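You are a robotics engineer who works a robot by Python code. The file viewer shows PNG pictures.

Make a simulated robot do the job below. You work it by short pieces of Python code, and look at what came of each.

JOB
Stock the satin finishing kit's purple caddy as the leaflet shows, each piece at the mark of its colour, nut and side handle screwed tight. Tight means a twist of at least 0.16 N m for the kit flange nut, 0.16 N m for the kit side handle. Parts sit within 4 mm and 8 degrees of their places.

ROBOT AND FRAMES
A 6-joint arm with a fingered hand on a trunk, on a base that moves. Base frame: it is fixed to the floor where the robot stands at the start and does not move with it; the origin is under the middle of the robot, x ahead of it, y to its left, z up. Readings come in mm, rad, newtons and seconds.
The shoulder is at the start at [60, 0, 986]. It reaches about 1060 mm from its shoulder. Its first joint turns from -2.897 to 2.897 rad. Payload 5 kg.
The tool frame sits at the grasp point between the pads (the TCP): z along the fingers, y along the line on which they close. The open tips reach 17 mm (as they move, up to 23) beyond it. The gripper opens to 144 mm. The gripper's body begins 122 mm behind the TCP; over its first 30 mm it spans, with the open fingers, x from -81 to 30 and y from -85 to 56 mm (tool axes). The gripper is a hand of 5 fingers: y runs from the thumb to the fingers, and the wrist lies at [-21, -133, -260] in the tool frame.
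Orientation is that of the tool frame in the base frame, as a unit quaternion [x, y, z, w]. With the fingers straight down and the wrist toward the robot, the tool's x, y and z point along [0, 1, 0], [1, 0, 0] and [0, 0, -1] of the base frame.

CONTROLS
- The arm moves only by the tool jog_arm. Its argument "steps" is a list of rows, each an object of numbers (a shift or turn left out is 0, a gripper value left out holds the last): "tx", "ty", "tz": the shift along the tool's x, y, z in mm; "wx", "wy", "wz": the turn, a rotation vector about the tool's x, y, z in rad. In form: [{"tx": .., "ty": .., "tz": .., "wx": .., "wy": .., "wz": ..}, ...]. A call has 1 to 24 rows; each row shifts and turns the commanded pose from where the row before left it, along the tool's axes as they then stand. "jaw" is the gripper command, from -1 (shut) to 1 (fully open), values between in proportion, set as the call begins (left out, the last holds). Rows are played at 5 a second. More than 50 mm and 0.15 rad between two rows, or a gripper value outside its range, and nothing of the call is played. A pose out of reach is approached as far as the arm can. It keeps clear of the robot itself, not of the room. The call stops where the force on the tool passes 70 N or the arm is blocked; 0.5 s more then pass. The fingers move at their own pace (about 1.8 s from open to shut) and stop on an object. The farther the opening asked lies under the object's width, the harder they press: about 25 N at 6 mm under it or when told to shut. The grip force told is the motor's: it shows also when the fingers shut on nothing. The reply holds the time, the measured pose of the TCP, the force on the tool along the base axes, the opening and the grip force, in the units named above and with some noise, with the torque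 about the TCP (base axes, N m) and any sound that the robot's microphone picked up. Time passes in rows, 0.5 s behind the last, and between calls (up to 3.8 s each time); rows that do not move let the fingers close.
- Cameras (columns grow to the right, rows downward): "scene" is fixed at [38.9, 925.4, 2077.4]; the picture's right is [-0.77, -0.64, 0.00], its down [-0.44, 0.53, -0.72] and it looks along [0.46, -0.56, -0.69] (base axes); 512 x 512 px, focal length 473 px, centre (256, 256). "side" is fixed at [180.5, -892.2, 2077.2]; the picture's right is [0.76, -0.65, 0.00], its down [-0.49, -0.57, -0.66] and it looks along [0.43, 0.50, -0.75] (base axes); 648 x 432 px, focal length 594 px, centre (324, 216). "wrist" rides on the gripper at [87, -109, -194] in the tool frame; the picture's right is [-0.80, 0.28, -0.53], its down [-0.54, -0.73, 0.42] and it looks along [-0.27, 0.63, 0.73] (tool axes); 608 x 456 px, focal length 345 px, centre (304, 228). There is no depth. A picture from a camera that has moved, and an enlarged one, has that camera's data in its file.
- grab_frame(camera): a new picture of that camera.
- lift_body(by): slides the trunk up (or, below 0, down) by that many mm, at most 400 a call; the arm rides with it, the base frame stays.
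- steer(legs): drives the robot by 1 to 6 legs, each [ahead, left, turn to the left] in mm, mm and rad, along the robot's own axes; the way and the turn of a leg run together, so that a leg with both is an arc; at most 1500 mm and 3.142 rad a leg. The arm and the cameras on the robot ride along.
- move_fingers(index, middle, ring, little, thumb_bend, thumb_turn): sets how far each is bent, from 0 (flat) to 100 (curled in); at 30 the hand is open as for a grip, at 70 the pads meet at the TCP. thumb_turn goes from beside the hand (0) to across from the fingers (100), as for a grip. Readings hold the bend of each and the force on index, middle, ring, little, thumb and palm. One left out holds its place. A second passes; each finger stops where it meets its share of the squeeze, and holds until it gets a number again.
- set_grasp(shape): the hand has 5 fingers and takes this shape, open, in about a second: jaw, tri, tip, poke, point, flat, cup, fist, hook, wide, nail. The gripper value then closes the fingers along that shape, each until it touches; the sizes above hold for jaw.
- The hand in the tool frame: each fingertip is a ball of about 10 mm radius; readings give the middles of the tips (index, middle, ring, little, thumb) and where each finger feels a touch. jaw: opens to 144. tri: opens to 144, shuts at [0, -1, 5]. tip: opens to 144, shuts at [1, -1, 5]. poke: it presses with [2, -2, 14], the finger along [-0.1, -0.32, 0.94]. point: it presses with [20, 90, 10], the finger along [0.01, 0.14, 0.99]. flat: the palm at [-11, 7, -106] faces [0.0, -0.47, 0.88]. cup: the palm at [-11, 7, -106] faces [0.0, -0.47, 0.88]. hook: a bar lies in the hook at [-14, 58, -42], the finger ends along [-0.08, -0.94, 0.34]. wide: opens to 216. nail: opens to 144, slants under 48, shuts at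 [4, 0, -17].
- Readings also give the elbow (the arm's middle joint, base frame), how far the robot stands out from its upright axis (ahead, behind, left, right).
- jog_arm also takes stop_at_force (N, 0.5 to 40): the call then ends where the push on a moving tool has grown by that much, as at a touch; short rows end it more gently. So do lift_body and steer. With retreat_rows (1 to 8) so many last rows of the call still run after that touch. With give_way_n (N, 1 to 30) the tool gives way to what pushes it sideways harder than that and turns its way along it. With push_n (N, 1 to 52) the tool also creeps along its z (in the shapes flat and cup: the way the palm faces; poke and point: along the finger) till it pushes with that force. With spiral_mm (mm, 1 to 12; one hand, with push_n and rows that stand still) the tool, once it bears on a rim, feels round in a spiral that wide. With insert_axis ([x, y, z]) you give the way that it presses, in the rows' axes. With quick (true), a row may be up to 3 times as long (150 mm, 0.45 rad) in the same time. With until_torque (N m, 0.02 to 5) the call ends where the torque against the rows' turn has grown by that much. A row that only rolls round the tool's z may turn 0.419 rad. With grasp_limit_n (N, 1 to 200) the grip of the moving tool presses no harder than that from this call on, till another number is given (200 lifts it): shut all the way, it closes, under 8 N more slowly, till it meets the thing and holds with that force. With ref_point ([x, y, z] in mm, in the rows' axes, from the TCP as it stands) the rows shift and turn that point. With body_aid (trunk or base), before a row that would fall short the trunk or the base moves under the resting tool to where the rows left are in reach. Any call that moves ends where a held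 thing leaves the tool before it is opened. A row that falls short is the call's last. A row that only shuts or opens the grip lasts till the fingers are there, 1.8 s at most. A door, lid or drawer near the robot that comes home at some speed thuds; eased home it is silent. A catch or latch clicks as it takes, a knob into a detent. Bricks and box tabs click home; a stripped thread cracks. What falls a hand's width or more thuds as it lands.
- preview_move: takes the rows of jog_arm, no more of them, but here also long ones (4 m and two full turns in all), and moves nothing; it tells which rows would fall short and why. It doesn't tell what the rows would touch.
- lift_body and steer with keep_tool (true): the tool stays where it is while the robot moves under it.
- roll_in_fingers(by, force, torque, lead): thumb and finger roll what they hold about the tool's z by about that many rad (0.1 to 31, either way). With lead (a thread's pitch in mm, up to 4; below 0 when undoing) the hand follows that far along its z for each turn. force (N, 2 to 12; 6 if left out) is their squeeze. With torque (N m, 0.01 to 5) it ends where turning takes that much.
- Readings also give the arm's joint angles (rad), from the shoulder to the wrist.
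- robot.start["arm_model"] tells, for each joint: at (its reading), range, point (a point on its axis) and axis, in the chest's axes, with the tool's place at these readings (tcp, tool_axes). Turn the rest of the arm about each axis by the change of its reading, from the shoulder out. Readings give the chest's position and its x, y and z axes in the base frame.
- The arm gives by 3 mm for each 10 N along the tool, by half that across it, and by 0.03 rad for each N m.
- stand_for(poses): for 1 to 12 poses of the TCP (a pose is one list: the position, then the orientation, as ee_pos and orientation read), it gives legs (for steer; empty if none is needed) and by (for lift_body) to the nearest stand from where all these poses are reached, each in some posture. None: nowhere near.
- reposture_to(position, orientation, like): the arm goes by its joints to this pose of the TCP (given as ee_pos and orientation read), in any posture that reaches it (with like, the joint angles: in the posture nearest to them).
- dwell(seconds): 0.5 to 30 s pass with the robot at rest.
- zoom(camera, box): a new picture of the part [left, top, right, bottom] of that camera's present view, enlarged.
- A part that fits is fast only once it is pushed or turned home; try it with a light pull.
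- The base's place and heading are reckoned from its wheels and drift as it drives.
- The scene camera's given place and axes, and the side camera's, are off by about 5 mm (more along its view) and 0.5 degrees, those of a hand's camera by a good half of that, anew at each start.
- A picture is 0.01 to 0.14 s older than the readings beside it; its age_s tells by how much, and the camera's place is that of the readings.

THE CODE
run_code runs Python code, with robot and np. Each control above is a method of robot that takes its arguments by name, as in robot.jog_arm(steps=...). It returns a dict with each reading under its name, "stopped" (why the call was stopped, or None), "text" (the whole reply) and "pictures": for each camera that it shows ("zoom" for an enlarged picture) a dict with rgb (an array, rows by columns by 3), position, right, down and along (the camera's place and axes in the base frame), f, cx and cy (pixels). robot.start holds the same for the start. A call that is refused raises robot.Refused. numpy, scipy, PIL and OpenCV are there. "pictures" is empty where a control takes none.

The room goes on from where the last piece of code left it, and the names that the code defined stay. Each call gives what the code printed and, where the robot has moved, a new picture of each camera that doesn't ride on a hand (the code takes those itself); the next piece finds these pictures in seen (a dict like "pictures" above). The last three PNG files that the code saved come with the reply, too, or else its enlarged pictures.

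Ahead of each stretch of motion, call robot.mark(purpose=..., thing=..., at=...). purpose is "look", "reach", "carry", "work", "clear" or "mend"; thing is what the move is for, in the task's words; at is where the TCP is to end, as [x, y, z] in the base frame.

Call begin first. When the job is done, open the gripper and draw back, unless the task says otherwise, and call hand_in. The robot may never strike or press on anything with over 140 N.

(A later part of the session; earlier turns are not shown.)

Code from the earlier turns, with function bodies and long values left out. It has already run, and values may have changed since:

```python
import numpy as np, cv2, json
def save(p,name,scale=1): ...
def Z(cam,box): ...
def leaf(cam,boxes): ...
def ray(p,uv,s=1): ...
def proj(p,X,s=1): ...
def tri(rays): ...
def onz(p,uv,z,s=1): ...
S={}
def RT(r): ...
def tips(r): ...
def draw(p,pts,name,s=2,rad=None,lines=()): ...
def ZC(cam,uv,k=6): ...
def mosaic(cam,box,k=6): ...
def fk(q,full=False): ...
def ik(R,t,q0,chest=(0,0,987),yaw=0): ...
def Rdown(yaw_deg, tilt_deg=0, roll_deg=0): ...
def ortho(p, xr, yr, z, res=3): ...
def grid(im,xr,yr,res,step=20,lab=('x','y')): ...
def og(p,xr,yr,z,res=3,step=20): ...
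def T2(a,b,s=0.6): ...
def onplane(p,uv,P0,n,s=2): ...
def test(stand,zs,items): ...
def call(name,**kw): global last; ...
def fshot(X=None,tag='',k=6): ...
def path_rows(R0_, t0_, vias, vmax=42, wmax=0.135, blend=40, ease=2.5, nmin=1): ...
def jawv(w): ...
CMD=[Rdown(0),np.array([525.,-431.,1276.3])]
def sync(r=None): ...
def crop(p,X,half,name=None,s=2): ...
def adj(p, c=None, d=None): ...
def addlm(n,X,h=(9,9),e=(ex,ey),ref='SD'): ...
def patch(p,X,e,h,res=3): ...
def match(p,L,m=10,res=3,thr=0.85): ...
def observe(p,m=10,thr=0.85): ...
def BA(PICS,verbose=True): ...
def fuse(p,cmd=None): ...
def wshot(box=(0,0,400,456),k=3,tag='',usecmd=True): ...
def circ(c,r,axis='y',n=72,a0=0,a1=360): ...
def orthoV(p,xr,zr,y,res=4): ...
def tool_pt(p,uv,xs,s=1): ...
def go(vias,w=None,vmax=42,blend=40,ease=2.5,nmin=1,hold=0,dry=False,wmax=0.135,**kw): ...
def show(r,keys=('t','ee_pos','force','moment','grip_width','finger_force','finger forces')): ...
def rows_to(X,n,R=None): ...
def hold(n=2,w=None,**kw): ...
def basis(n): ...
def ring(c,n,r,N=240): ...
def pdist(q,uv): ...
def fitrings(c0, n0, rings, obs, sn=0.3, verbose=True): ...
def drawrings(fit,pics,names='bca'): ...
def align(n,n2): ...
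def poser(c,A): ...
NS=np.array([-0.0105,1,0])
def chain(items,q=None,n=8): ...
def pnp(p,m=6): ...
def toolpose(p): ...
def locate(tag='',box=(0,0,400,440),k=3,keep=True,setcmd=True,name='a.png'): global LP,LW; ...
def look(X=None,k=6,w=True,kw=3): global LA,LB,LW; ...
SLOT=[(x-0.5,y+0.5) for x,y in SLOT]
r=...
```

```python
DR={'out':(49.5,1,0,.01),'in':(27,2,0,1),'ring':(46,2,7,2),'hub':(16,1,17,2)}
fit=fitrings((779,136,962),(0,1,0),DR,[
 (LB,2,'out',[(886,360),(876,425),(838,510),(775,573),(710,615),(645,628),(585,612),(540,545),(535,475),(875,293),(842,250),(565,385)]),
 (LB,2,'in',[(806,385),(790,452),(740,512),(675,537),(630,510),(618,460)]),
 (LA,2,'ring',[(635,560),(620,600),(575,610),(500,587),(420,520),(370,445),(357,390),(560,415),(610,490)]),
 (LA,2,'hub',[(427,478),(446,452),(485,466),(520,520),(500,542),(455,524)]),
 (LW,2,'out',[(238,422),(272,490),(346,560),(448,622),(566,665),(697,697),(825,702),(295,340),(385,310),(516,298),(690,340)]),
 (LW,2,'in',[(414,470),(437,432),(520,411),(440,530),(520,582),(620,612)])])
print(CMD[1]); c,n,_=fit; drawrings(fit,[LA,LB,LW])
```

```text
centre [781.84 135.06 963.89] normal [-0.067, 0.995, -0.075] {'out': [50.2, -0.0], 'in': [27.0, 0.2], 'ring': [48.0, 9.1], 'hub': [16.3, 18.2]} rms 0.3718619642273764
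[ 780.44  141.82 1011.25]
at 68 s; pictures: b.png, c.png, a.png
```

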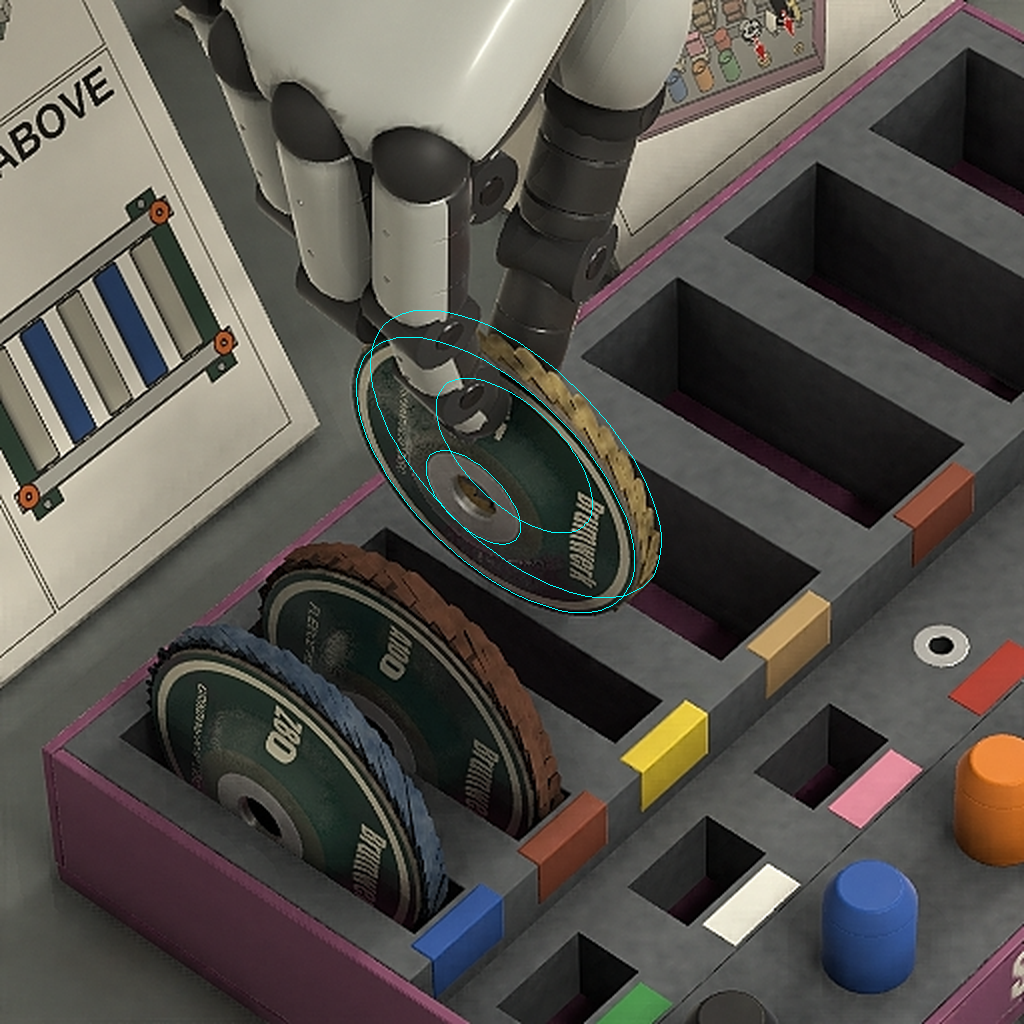

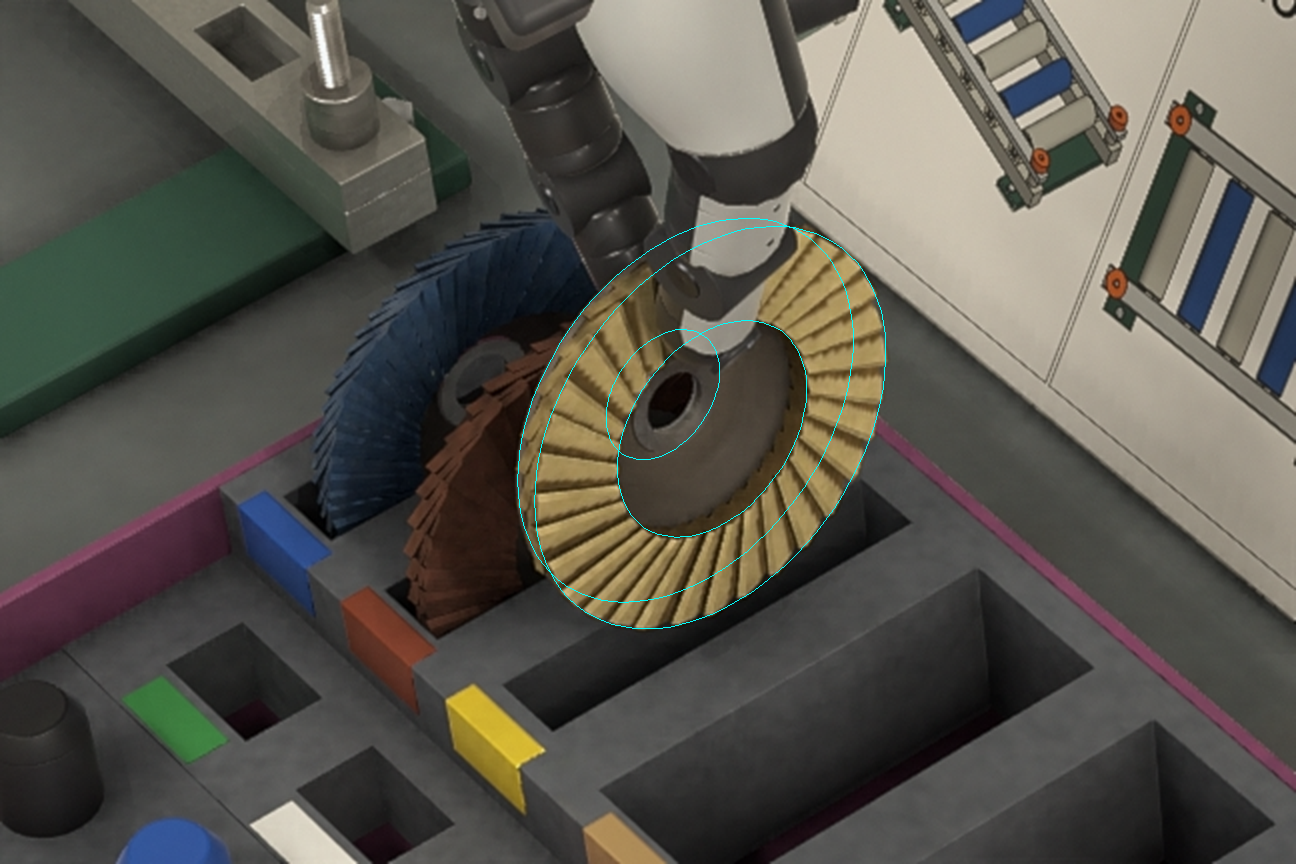

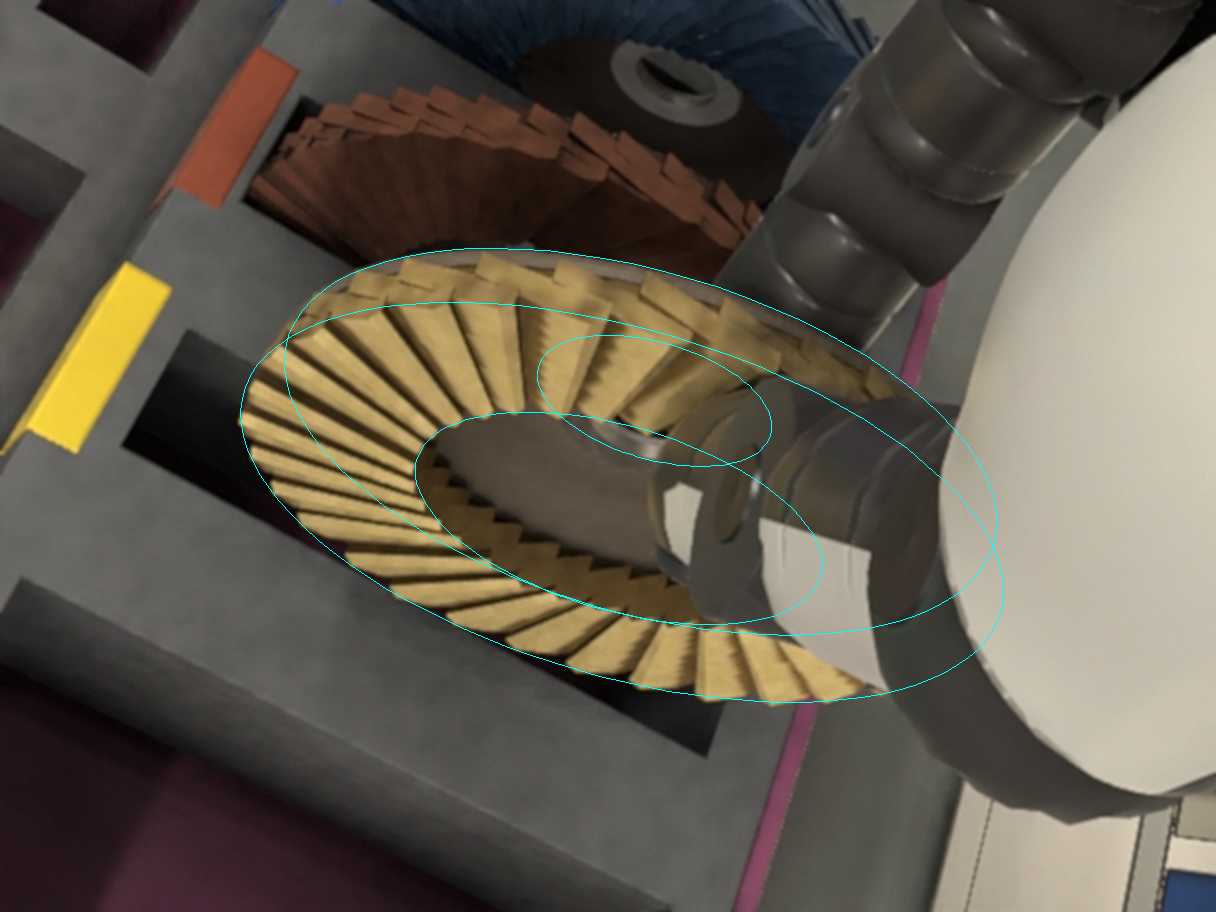

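```python
pz=poser(c,align(n,NS)); x,y=SLOT[2]
r=go([pz((x,y-6,955)),pz((x,y-8.7,932)),pz((x,y-8.7,899))],stop_at_force=4,vmax=14,blend=5); print(r['fingertips'], 'centre z',CMD[1][2]-pz((0,0,0))[0][2])
look((779,145,930))
```

```text
t 71.4 | ee_pos [778.0, 140.8, 951.5] | force [0.7, -0.6, -0.5] | moment [-0.02, -0.05, -0.02] | grip_width 4.2 | finger_force 25.1 | finger forces [24.8, 0.1, 0.0, 0.0, 24.8, 0.1] | yaw 87.5 tilt 4.1
    touch: [[0.9, 4.3, 4.9], -, -, -, [0.2, -5.4, 3.6]] / stopped in row 7: the force on the tool changed by as much as was asked; the commanded pose now lies on the row's line, as far along as the tool got
    cmd [778.62 140.14 951.49]
[[2.3, 11.2, 5.4], [-12.2, -3.2, -83.1], [-36.0, -6.9, -92.4], [-53.1, -7.1, -99.8], [0.7, -13.8, 4.3]] centre z 903.7515229701761
at 71 s; pictures: scene, side, b.png, c.png, a.png
```

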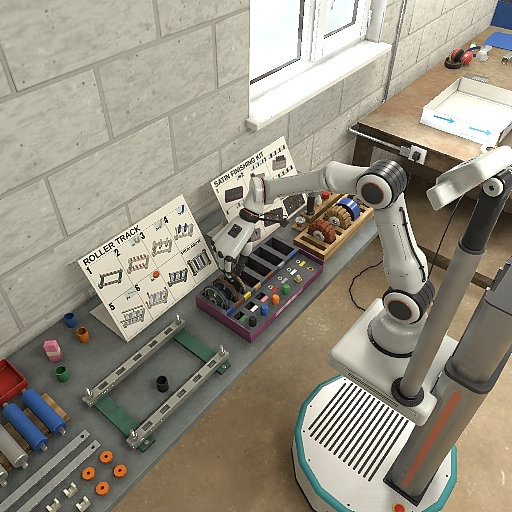

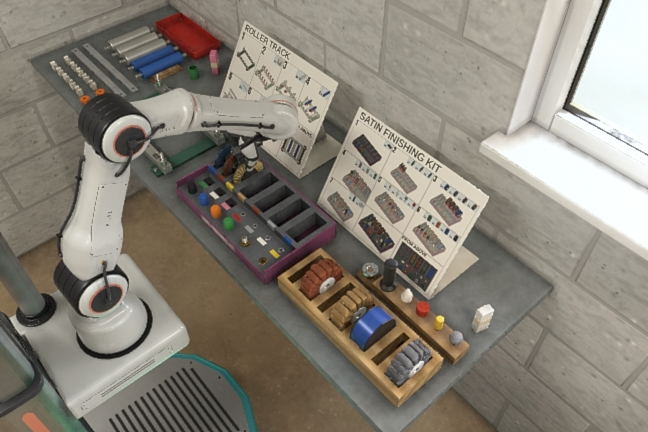

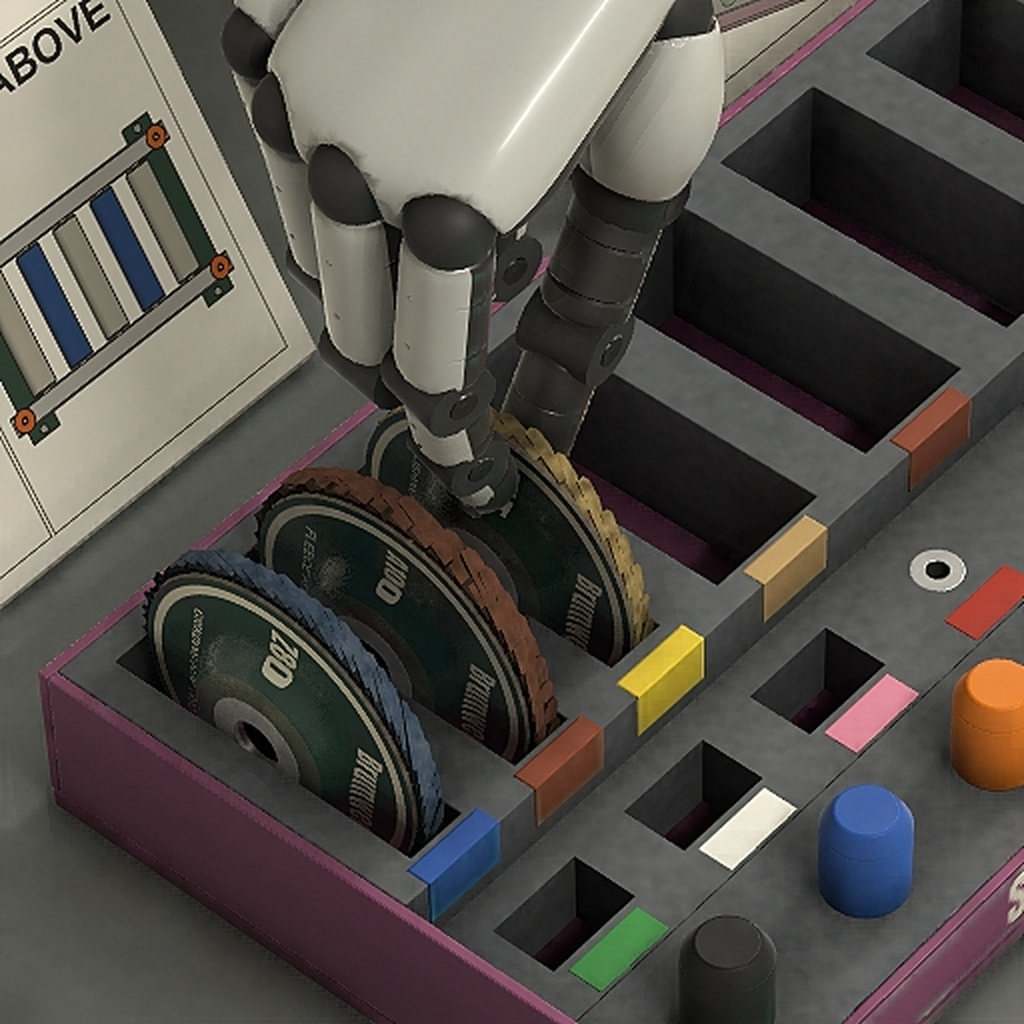

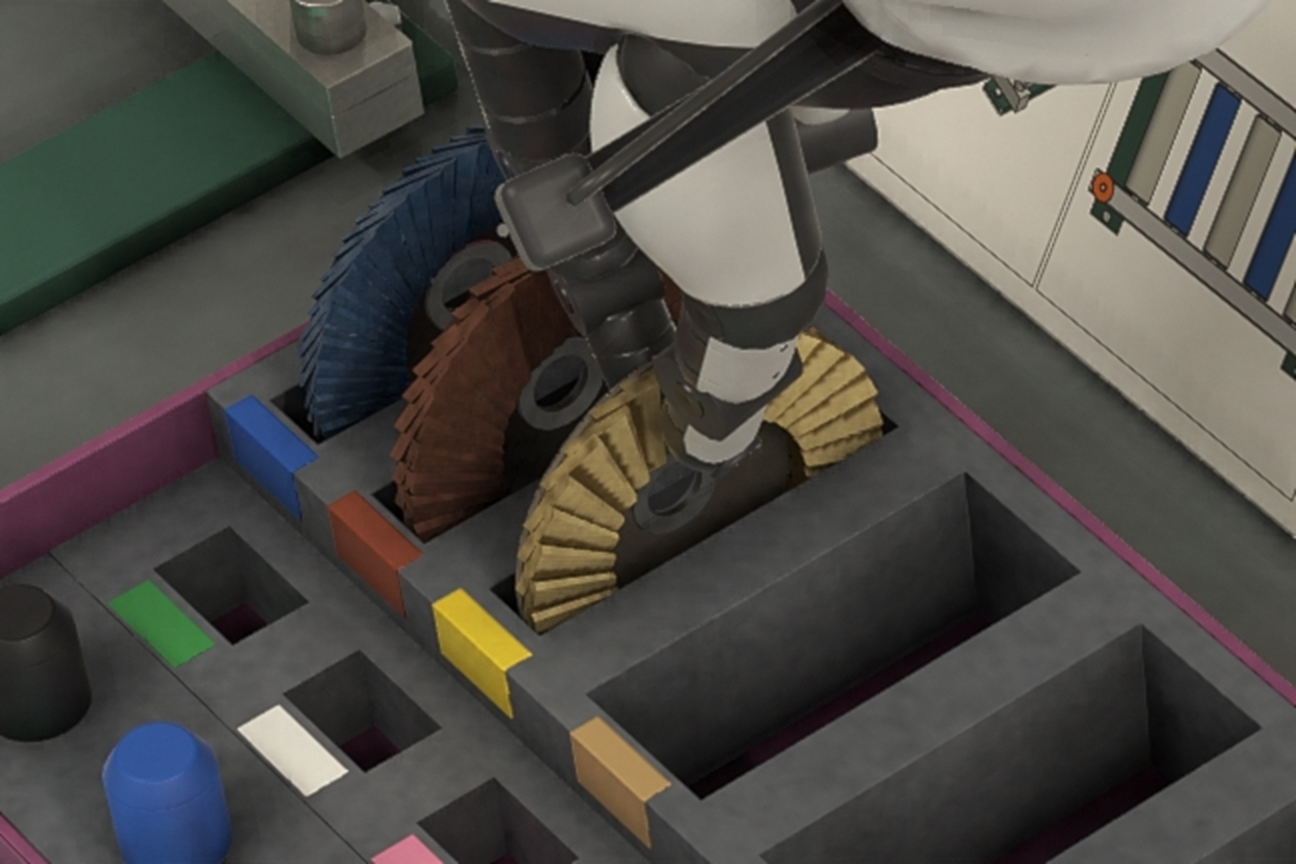

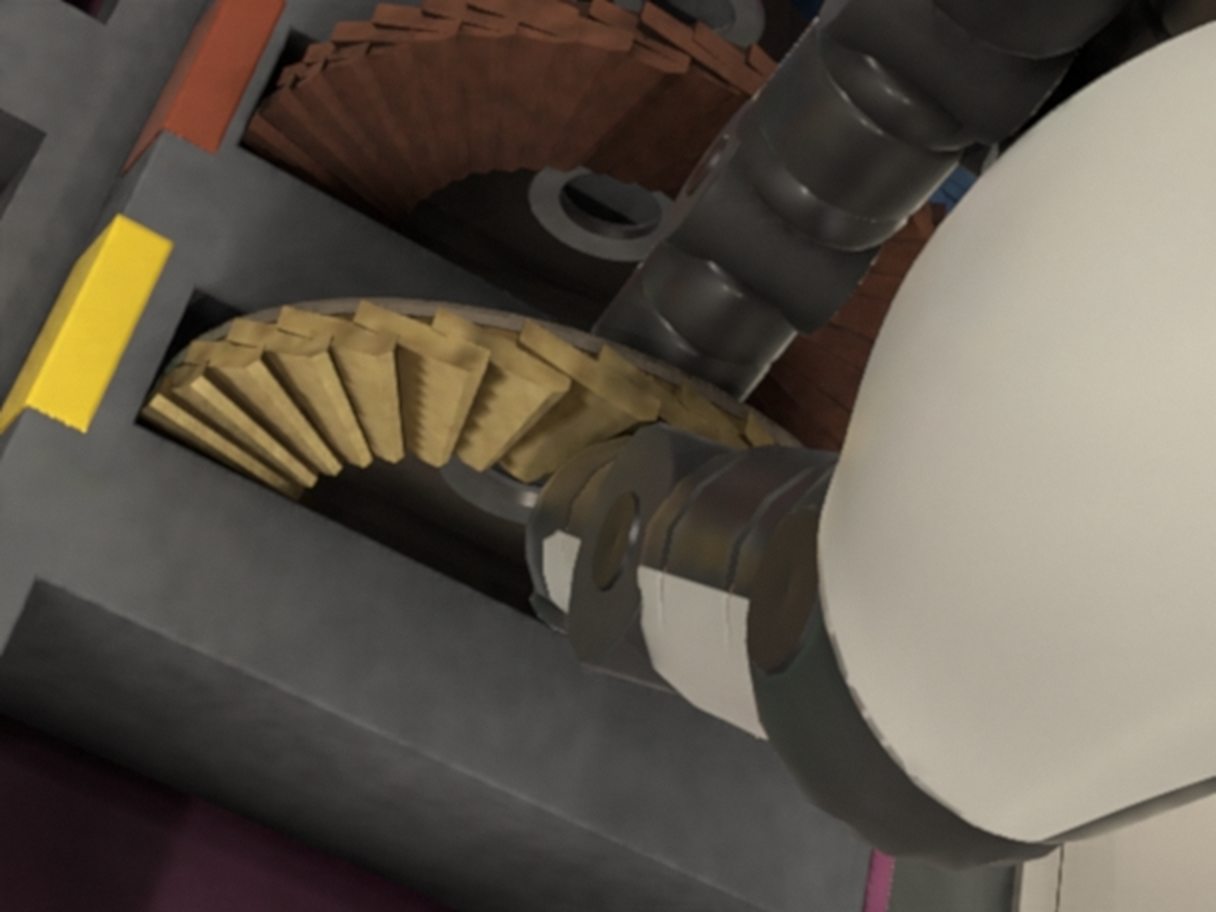

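```python
robot.mark(purpose='clear',thing='yellow felt disc',at=[778.6,139,995])
r=hold(1,w=15); print(r['fingertips'])
r=go([((778.6,138,995),None)],ease=1.5,vmax=25)
robot.mark(purpose='reach',thing='tan fleece wheel',at=[704.5,-370,956])
r=go([((775,110,1020),78),((745,-100,1040),0),((706,-350,1020),-80),((704.5,-370,992),-89.4)],w=46,wmax=0.149,vmax=48,ease=1.6,blend=25); print(r['fingertips'])
p=locate('A8'); look((704,-371,950),w=False)
save(np.vstack([og(p,(685,725),(-480,-330),957,6,5) for p in(LW,LA,LB,adj(S['SD']))]),'a.png')
```

```text
t 72.7 | ee_pos [777.6, 140.3, 951.5] | force [-0.6, -0.6, -0.2] | moment [-0.03, -0.01, 0.02] | grip_width 16.8 | finger_force 0.1 | finger forces [0.0, 0.0, 0.0, 0.1, 0.0, 0.1] | yaw 87.5 tilt 4.1
    mean force: [0.41, -0.06, 0.29]
[[0.8, 17.0, 5.0], [-11.7, -3.7, -75.4], [-35.6, -10.5, -86.4], [-53.0, -9.9, -95.2], [0.3, -18.5, 4.1]]
t 73.6 | ee_pos [777.9, 137.3, 995.1] | force [0.3, -0.7, 0.2] | moment [0.0, -0.01, -0.02] | grip_width 16.7 | finger_force 0.2 | finger forces [0.0, 0.0, 0.1, 0.0, 0.0, 0.0] | yaw 87.5 tilt 4.1
    meas-cmd [-0.7 -0.7  0.1] [-0.09 -0.14  0.05]
t 78.6 | ee_pos [702.6, -373.1, 992.5] | force [-0.8, -0.5, 0.6] | moment [0.03, -0.03, -0.02] | grip_width 45.2 | finger_force 0.1 | finger forces [0.0, 0.1, 0.0, 0.0, 0.0, 0.0] | yaw -89.3 tilt 0.2
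    meas-cmd [-1.9 -3.1  0.5] [-0.11 -0.12  0.09]
[[0.1, 32.1, 6.1], [-12.4, -5.3, -67.2], [-36.5, -9.7, -78.8], [-52.2, -12.0, -87.9], [0.1, -34.0, 3.7]]
marks 19 med 0.11 bad ['rk_roL'] d [-0.11  0.69  0.77] [ 0.05 -0.05 -0.02]
true-cmd [-1.36 -1.52  0.92] [-0.04 -0.2   0.12]
at 79 s; pictures: scene, side, b.png, c.png, a.png
```

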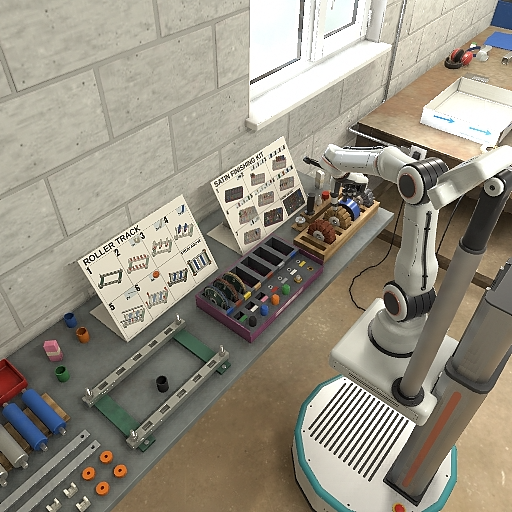

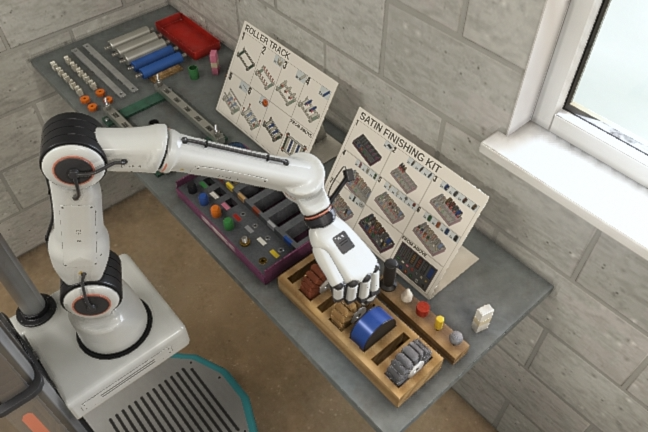

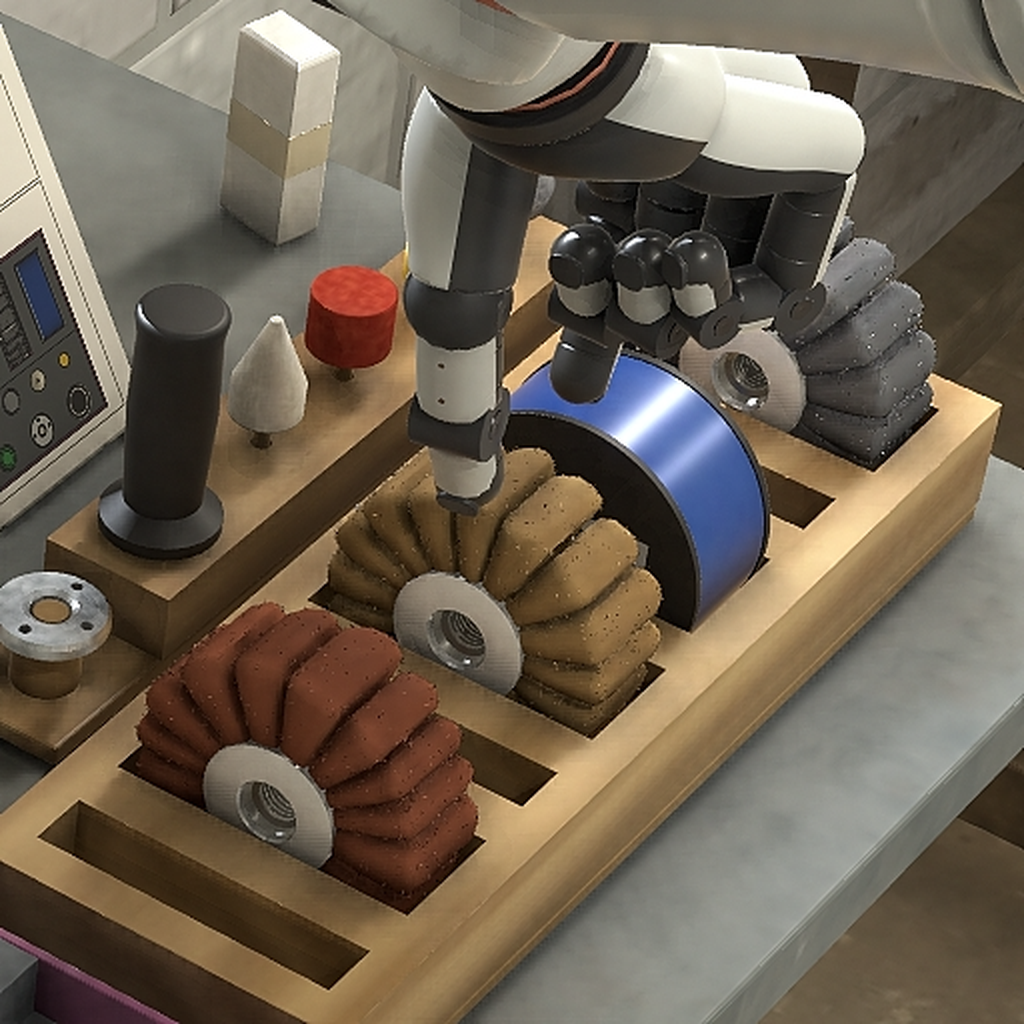

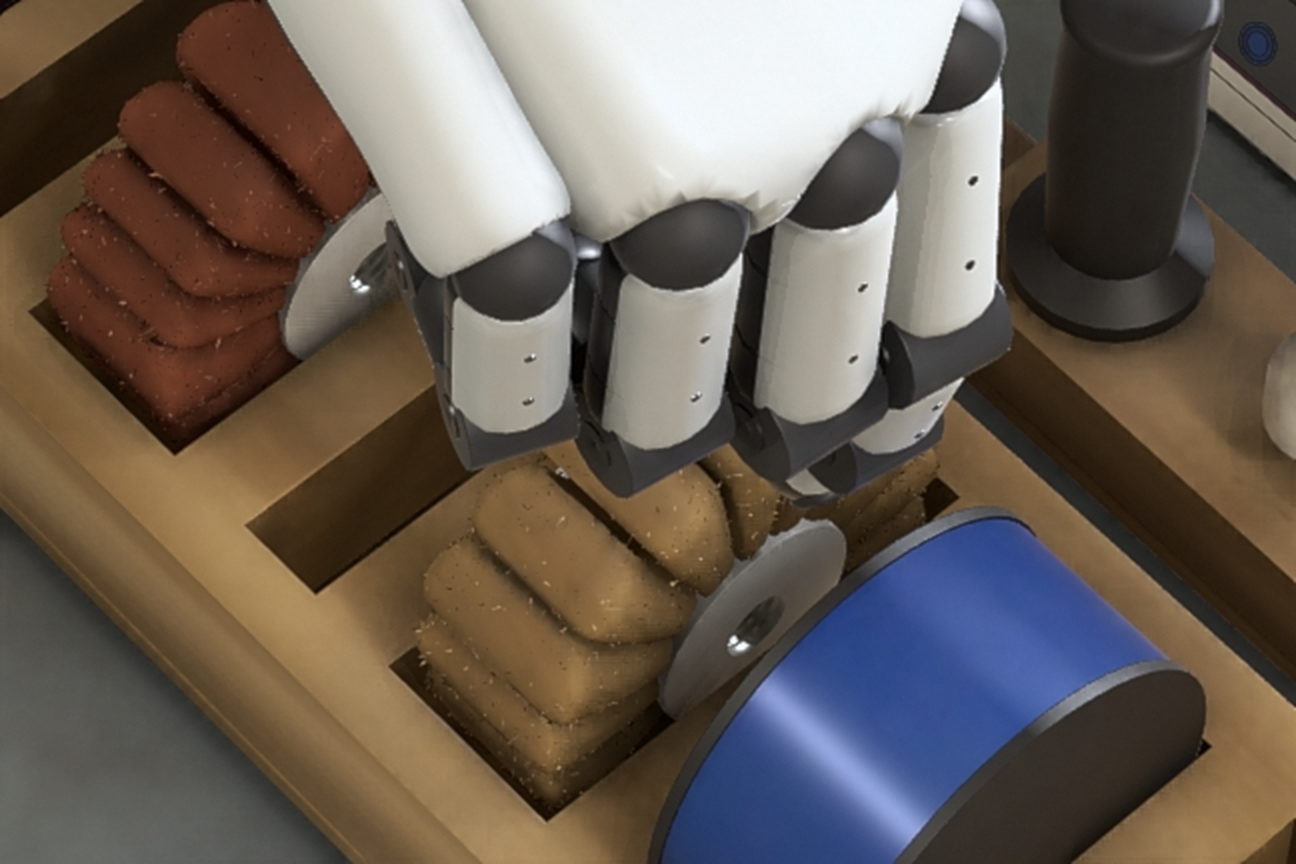

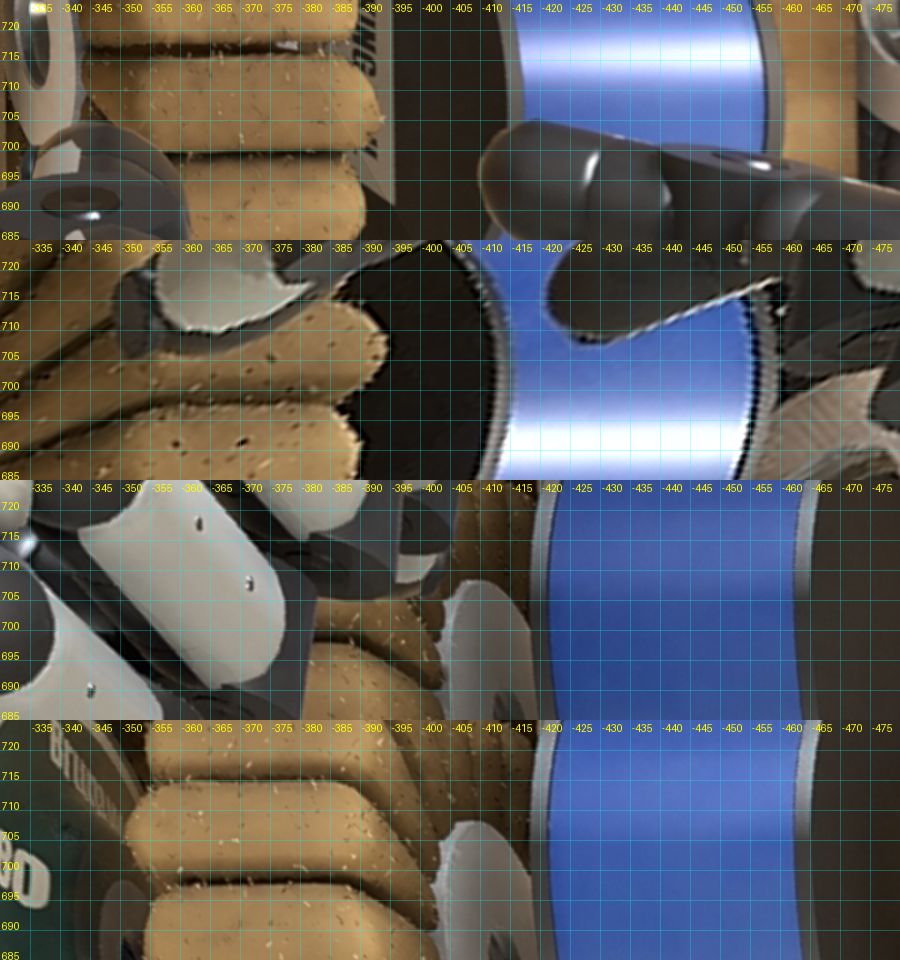

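```python
r=go([((704.5,-370.5,976),-89.4),((704.5,-370.5,954),-89.4)],stop_at_force=3.5,blend=3,vmax=5,ease=1.2); print(r['fingertips'])
if CMD[1][2]<959: r=hold(2,w=0); print(r['fingertips'])
```

```text
t 80.9 | ee_pos [704.6, -369.9, 954.6] | force [0.0, 1.3, 2.1] | moment [-0.08, 0.02, 0.02] | grip_width 45.7 | finger_force 0.0 | finger forces [3.0, 0.0, 0.0, 0.0, 0.0, 0.1] | yaw -89.3 tilt 0.2
    touch: [[0.6, 47.3, -3.9], -, -, -, -]
    meas-cmd [0.1 0.6 0.6] [-0.11 -0.12  0.09]
[[-0.5, 32.3, 5.1], [-12.3, -6.3, -66.8], [-36.5, -9.7, -78.8], [-52.2, -12.0, -87.9], [-0.1, -34.7, 3.9]]
t 82.9 | ee_pos [705.4, -371.5, 953.3] | force [-0.1, -0.3, 0.2] | moment [0.0, 0.03, 0.0] | grip_width 36.8 | finger_force 24.7 | finger forces [23.1, 0.0, 0.1, 0.1, 23.0, 0.1] | yaw -89.3 tilt 0.2
    mean force: [0.14, 0.43, 0.47] / touch: [[-0.1, 21.6, 4.5], -, -, -, [-0.2, -19.3, 3.3]]
[[-0.3, 28.3, 4.3], [-12.0, -2.7, -82.9], [-36.6, -6.7, -91.7], [-51.1, -8.1, -99.7], [0.2, -28.2, 3.6]]
at 83 s; pictures: scene, side
```

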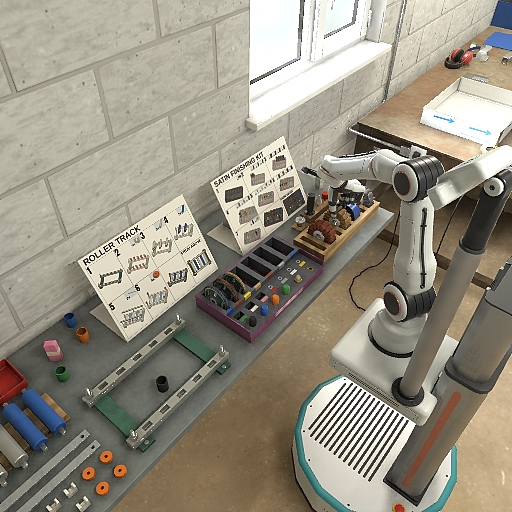

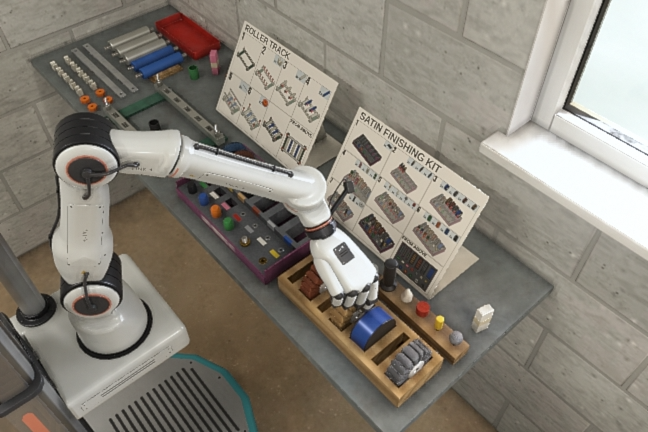

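```python
robot.mark(purpose='carry',thing='tan fleece wheel',at=[780.2,91.5,952])
r=go([((704.5,-370.5,1070),-89.4)],vmax=28,ease=2)
if not r['stopped']:
    r=go([((706,-335,1082),-72),((745,-140,1088),0),((777,75,1072),78),((780.2,91,1014),90.6)],wmax=0.149,vmax=48,ease=1.6,blend=30); print(r['fingertips'])
    p=locate('A9'); look((780,91,960))
```

```text
t 84.5 | ee_pos [704.5, -371.7, 1068.8] | force [1.0, 0.0, -1.3] | moment [-0.01, 0.02, -0.02] | grip_width 36.8 | finger_force 24.3 | finger forces [23.0, 0.0, 0.1, 0.0, 23.1, 0.1] | yaw -89.3 tilt 0.3
    touch: [[0.4, 22.1, 4.6], -, -, -, [0.5, -19.5, 3.3]]
    meas-cmd [ 0.  -1.2 -1.2] [0.34 0.   0.09]
t 89.7 | ee_pos [781.4, 92.8, 1016.7] | force [0.1, -0.2, -1.1] | moment [0.0, 0.02, -0.01] | grip_width 36.8 | finger_force 25.0 | finger forces [23.1, 0.1, 0.1, 0.1, 22.8, 0.0] | yaw 90.6 tilt 0.1
    touch: [[0.1, 21.9, 5.2], -, -, -, [-0.6, -19.8, 4.9]]
    meas-cmd [1.2 1.8 2.7] [-0.    0.11 -0.03]
[[-0.3, 28.3, 4.3], [-11.2, -3.1, -83.9], [-35.3, -5.8, -93.4], [-52.6, -6.6, -100.9], [-1.2, -28.3, 3.9]]
marks 12 med 0.07 bad [] d [ 0.09  0.22 -0.44] [-0.05  0.02 -0.03]
true-cmd [2.01 2.38 2.28] [-0.03  0.1   0.04]
at 90 s; pictures: scene, side, b.png, c.png, a.png
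```

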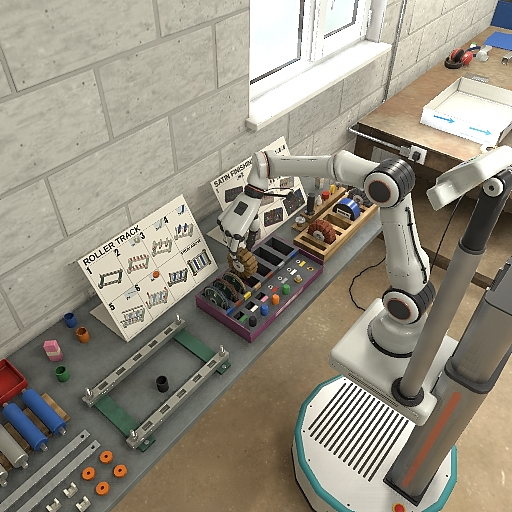

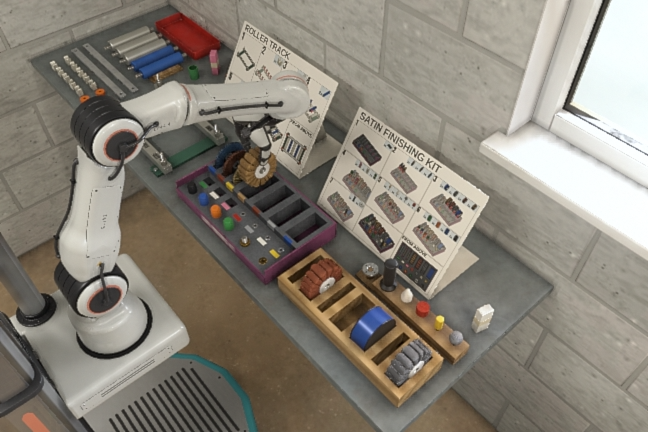

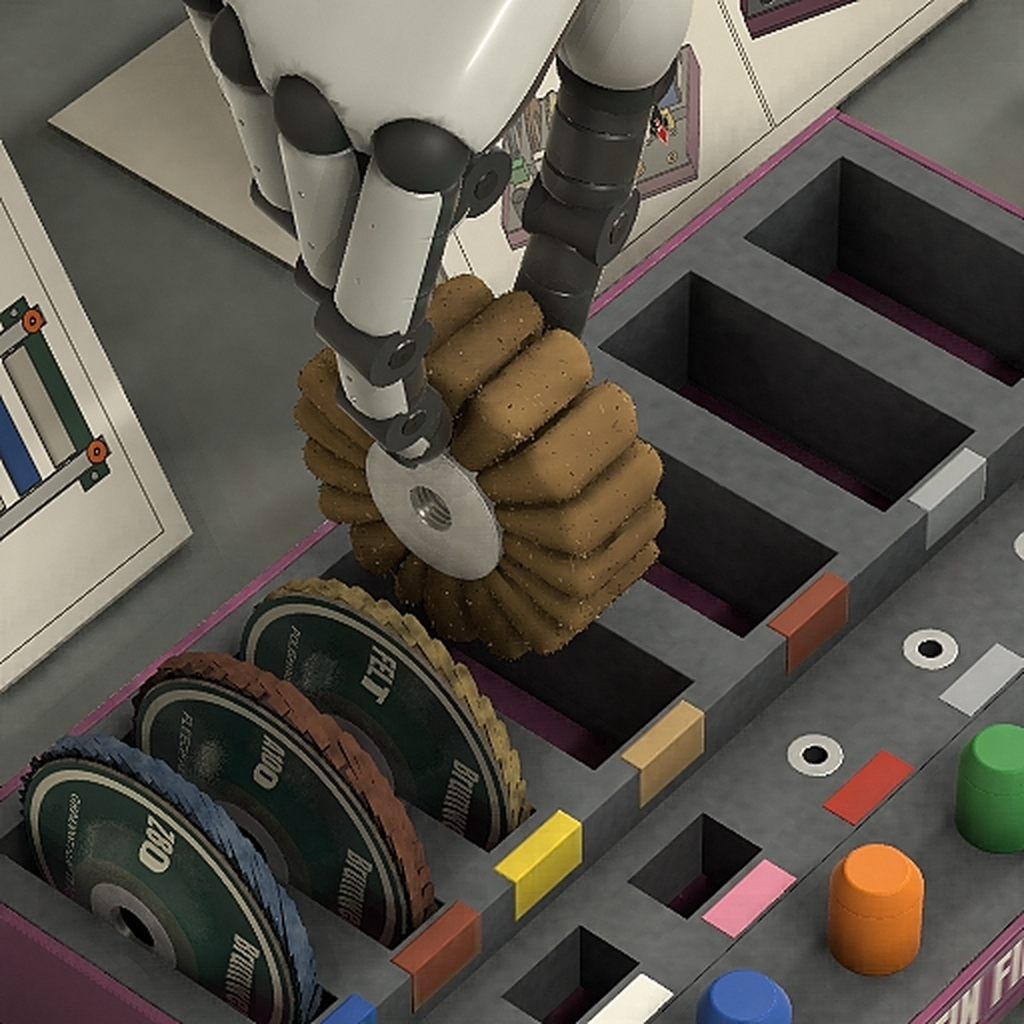

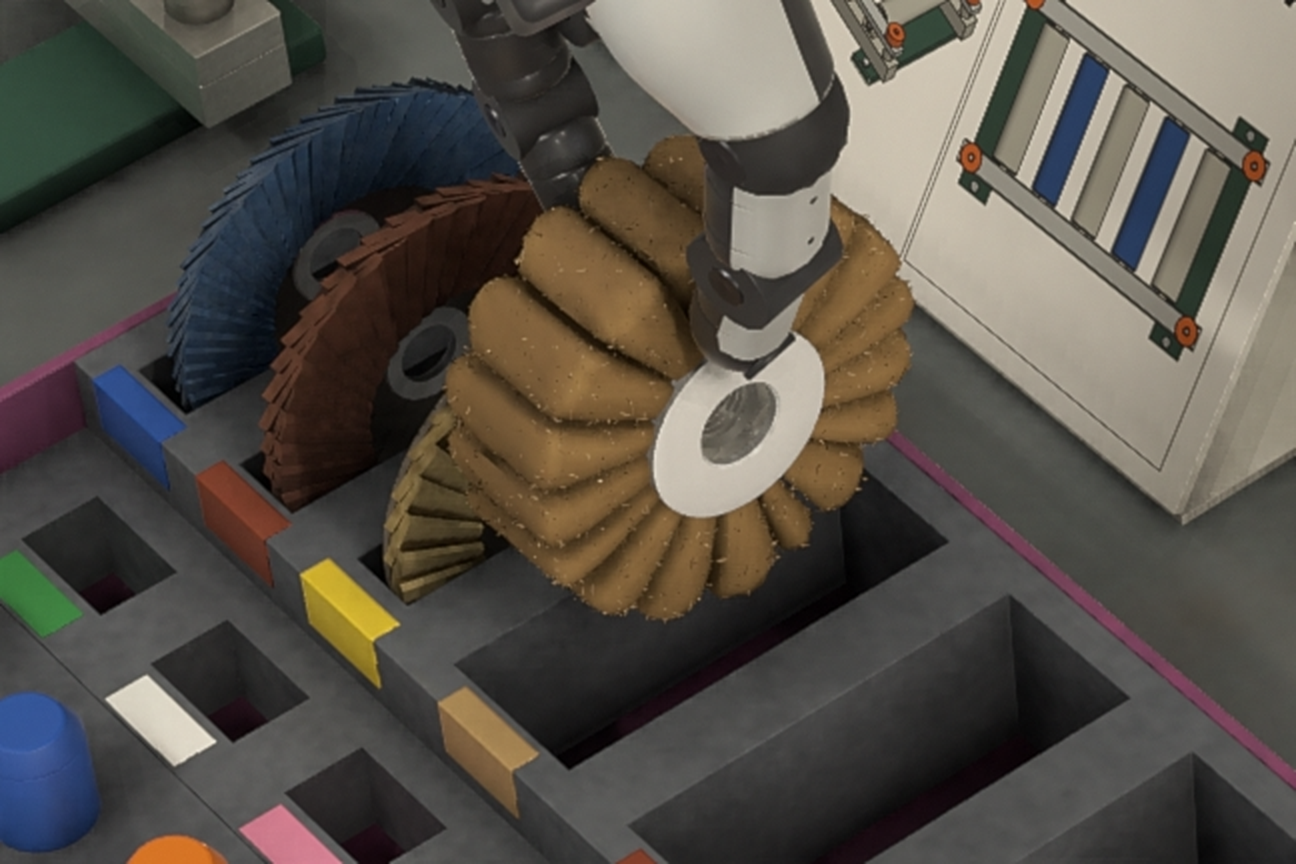

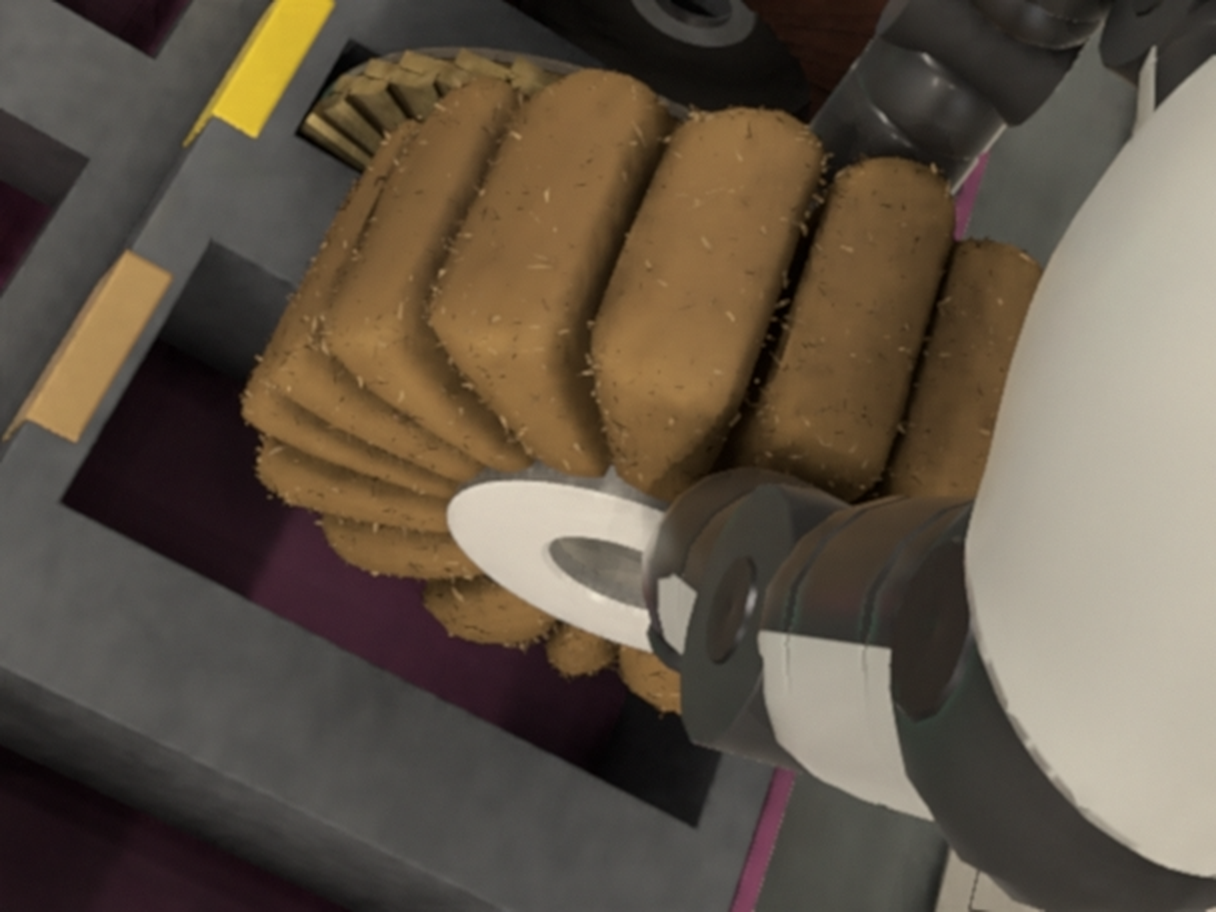

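```python
WR={'R':(23,1.5,-20.5,.01),'Rh':(9.7,1,-20.5,.3),'L':(23,1.5,20.5,.5),'Lh':(7,1,20.5,.5)}
fit=fitrings((782,93,968),(0,1,0),WR,[
 (LB,2,'R',[(825,385),(815,425),(780,473),(740,505),(700,516),(665,500),(652,460),(662,418),(690,378),(805,340)]),
 (LB,2,'Rh',[(776,405),(765,437),(727,463),(701,440),(718,403),(755,382)]),
 (LA,2,'L',[(502,545),(493,572),(470,579),(430,563),(388,522),(366,470),(470,470),(495,510)]),
 (LA,2,'Lh',[(410,495),(420,485),(442,495),(452,518),(442,530),(420,519)]),
 (LW,2,'R',[(447,515),(470,486),(530,478),(600,490),(660,512),(480,570),(550,615),(620,644)]),
 (LW,2,'Rh',[(548,550),(570,536),(620,544),(580,582),(635,605)])])
print(CMD[1]); c,n,_=fit; drawrings(fit,[LA,LB,LW],'bca')
```

```text
centre [784.11  93.48 970.34] normal [-0.022, 1.0, -0.013] {'R': [23.7, -20.5], 'Rh': [10.3, -20.4], 'L': [24.8, 20.4], 'Lh': [7.6, 21.6]} rms 0.26897286780339486
[ 782.21   93.38 1016.28]
at 90 s; pictures: b.png, c.png, a.png
```

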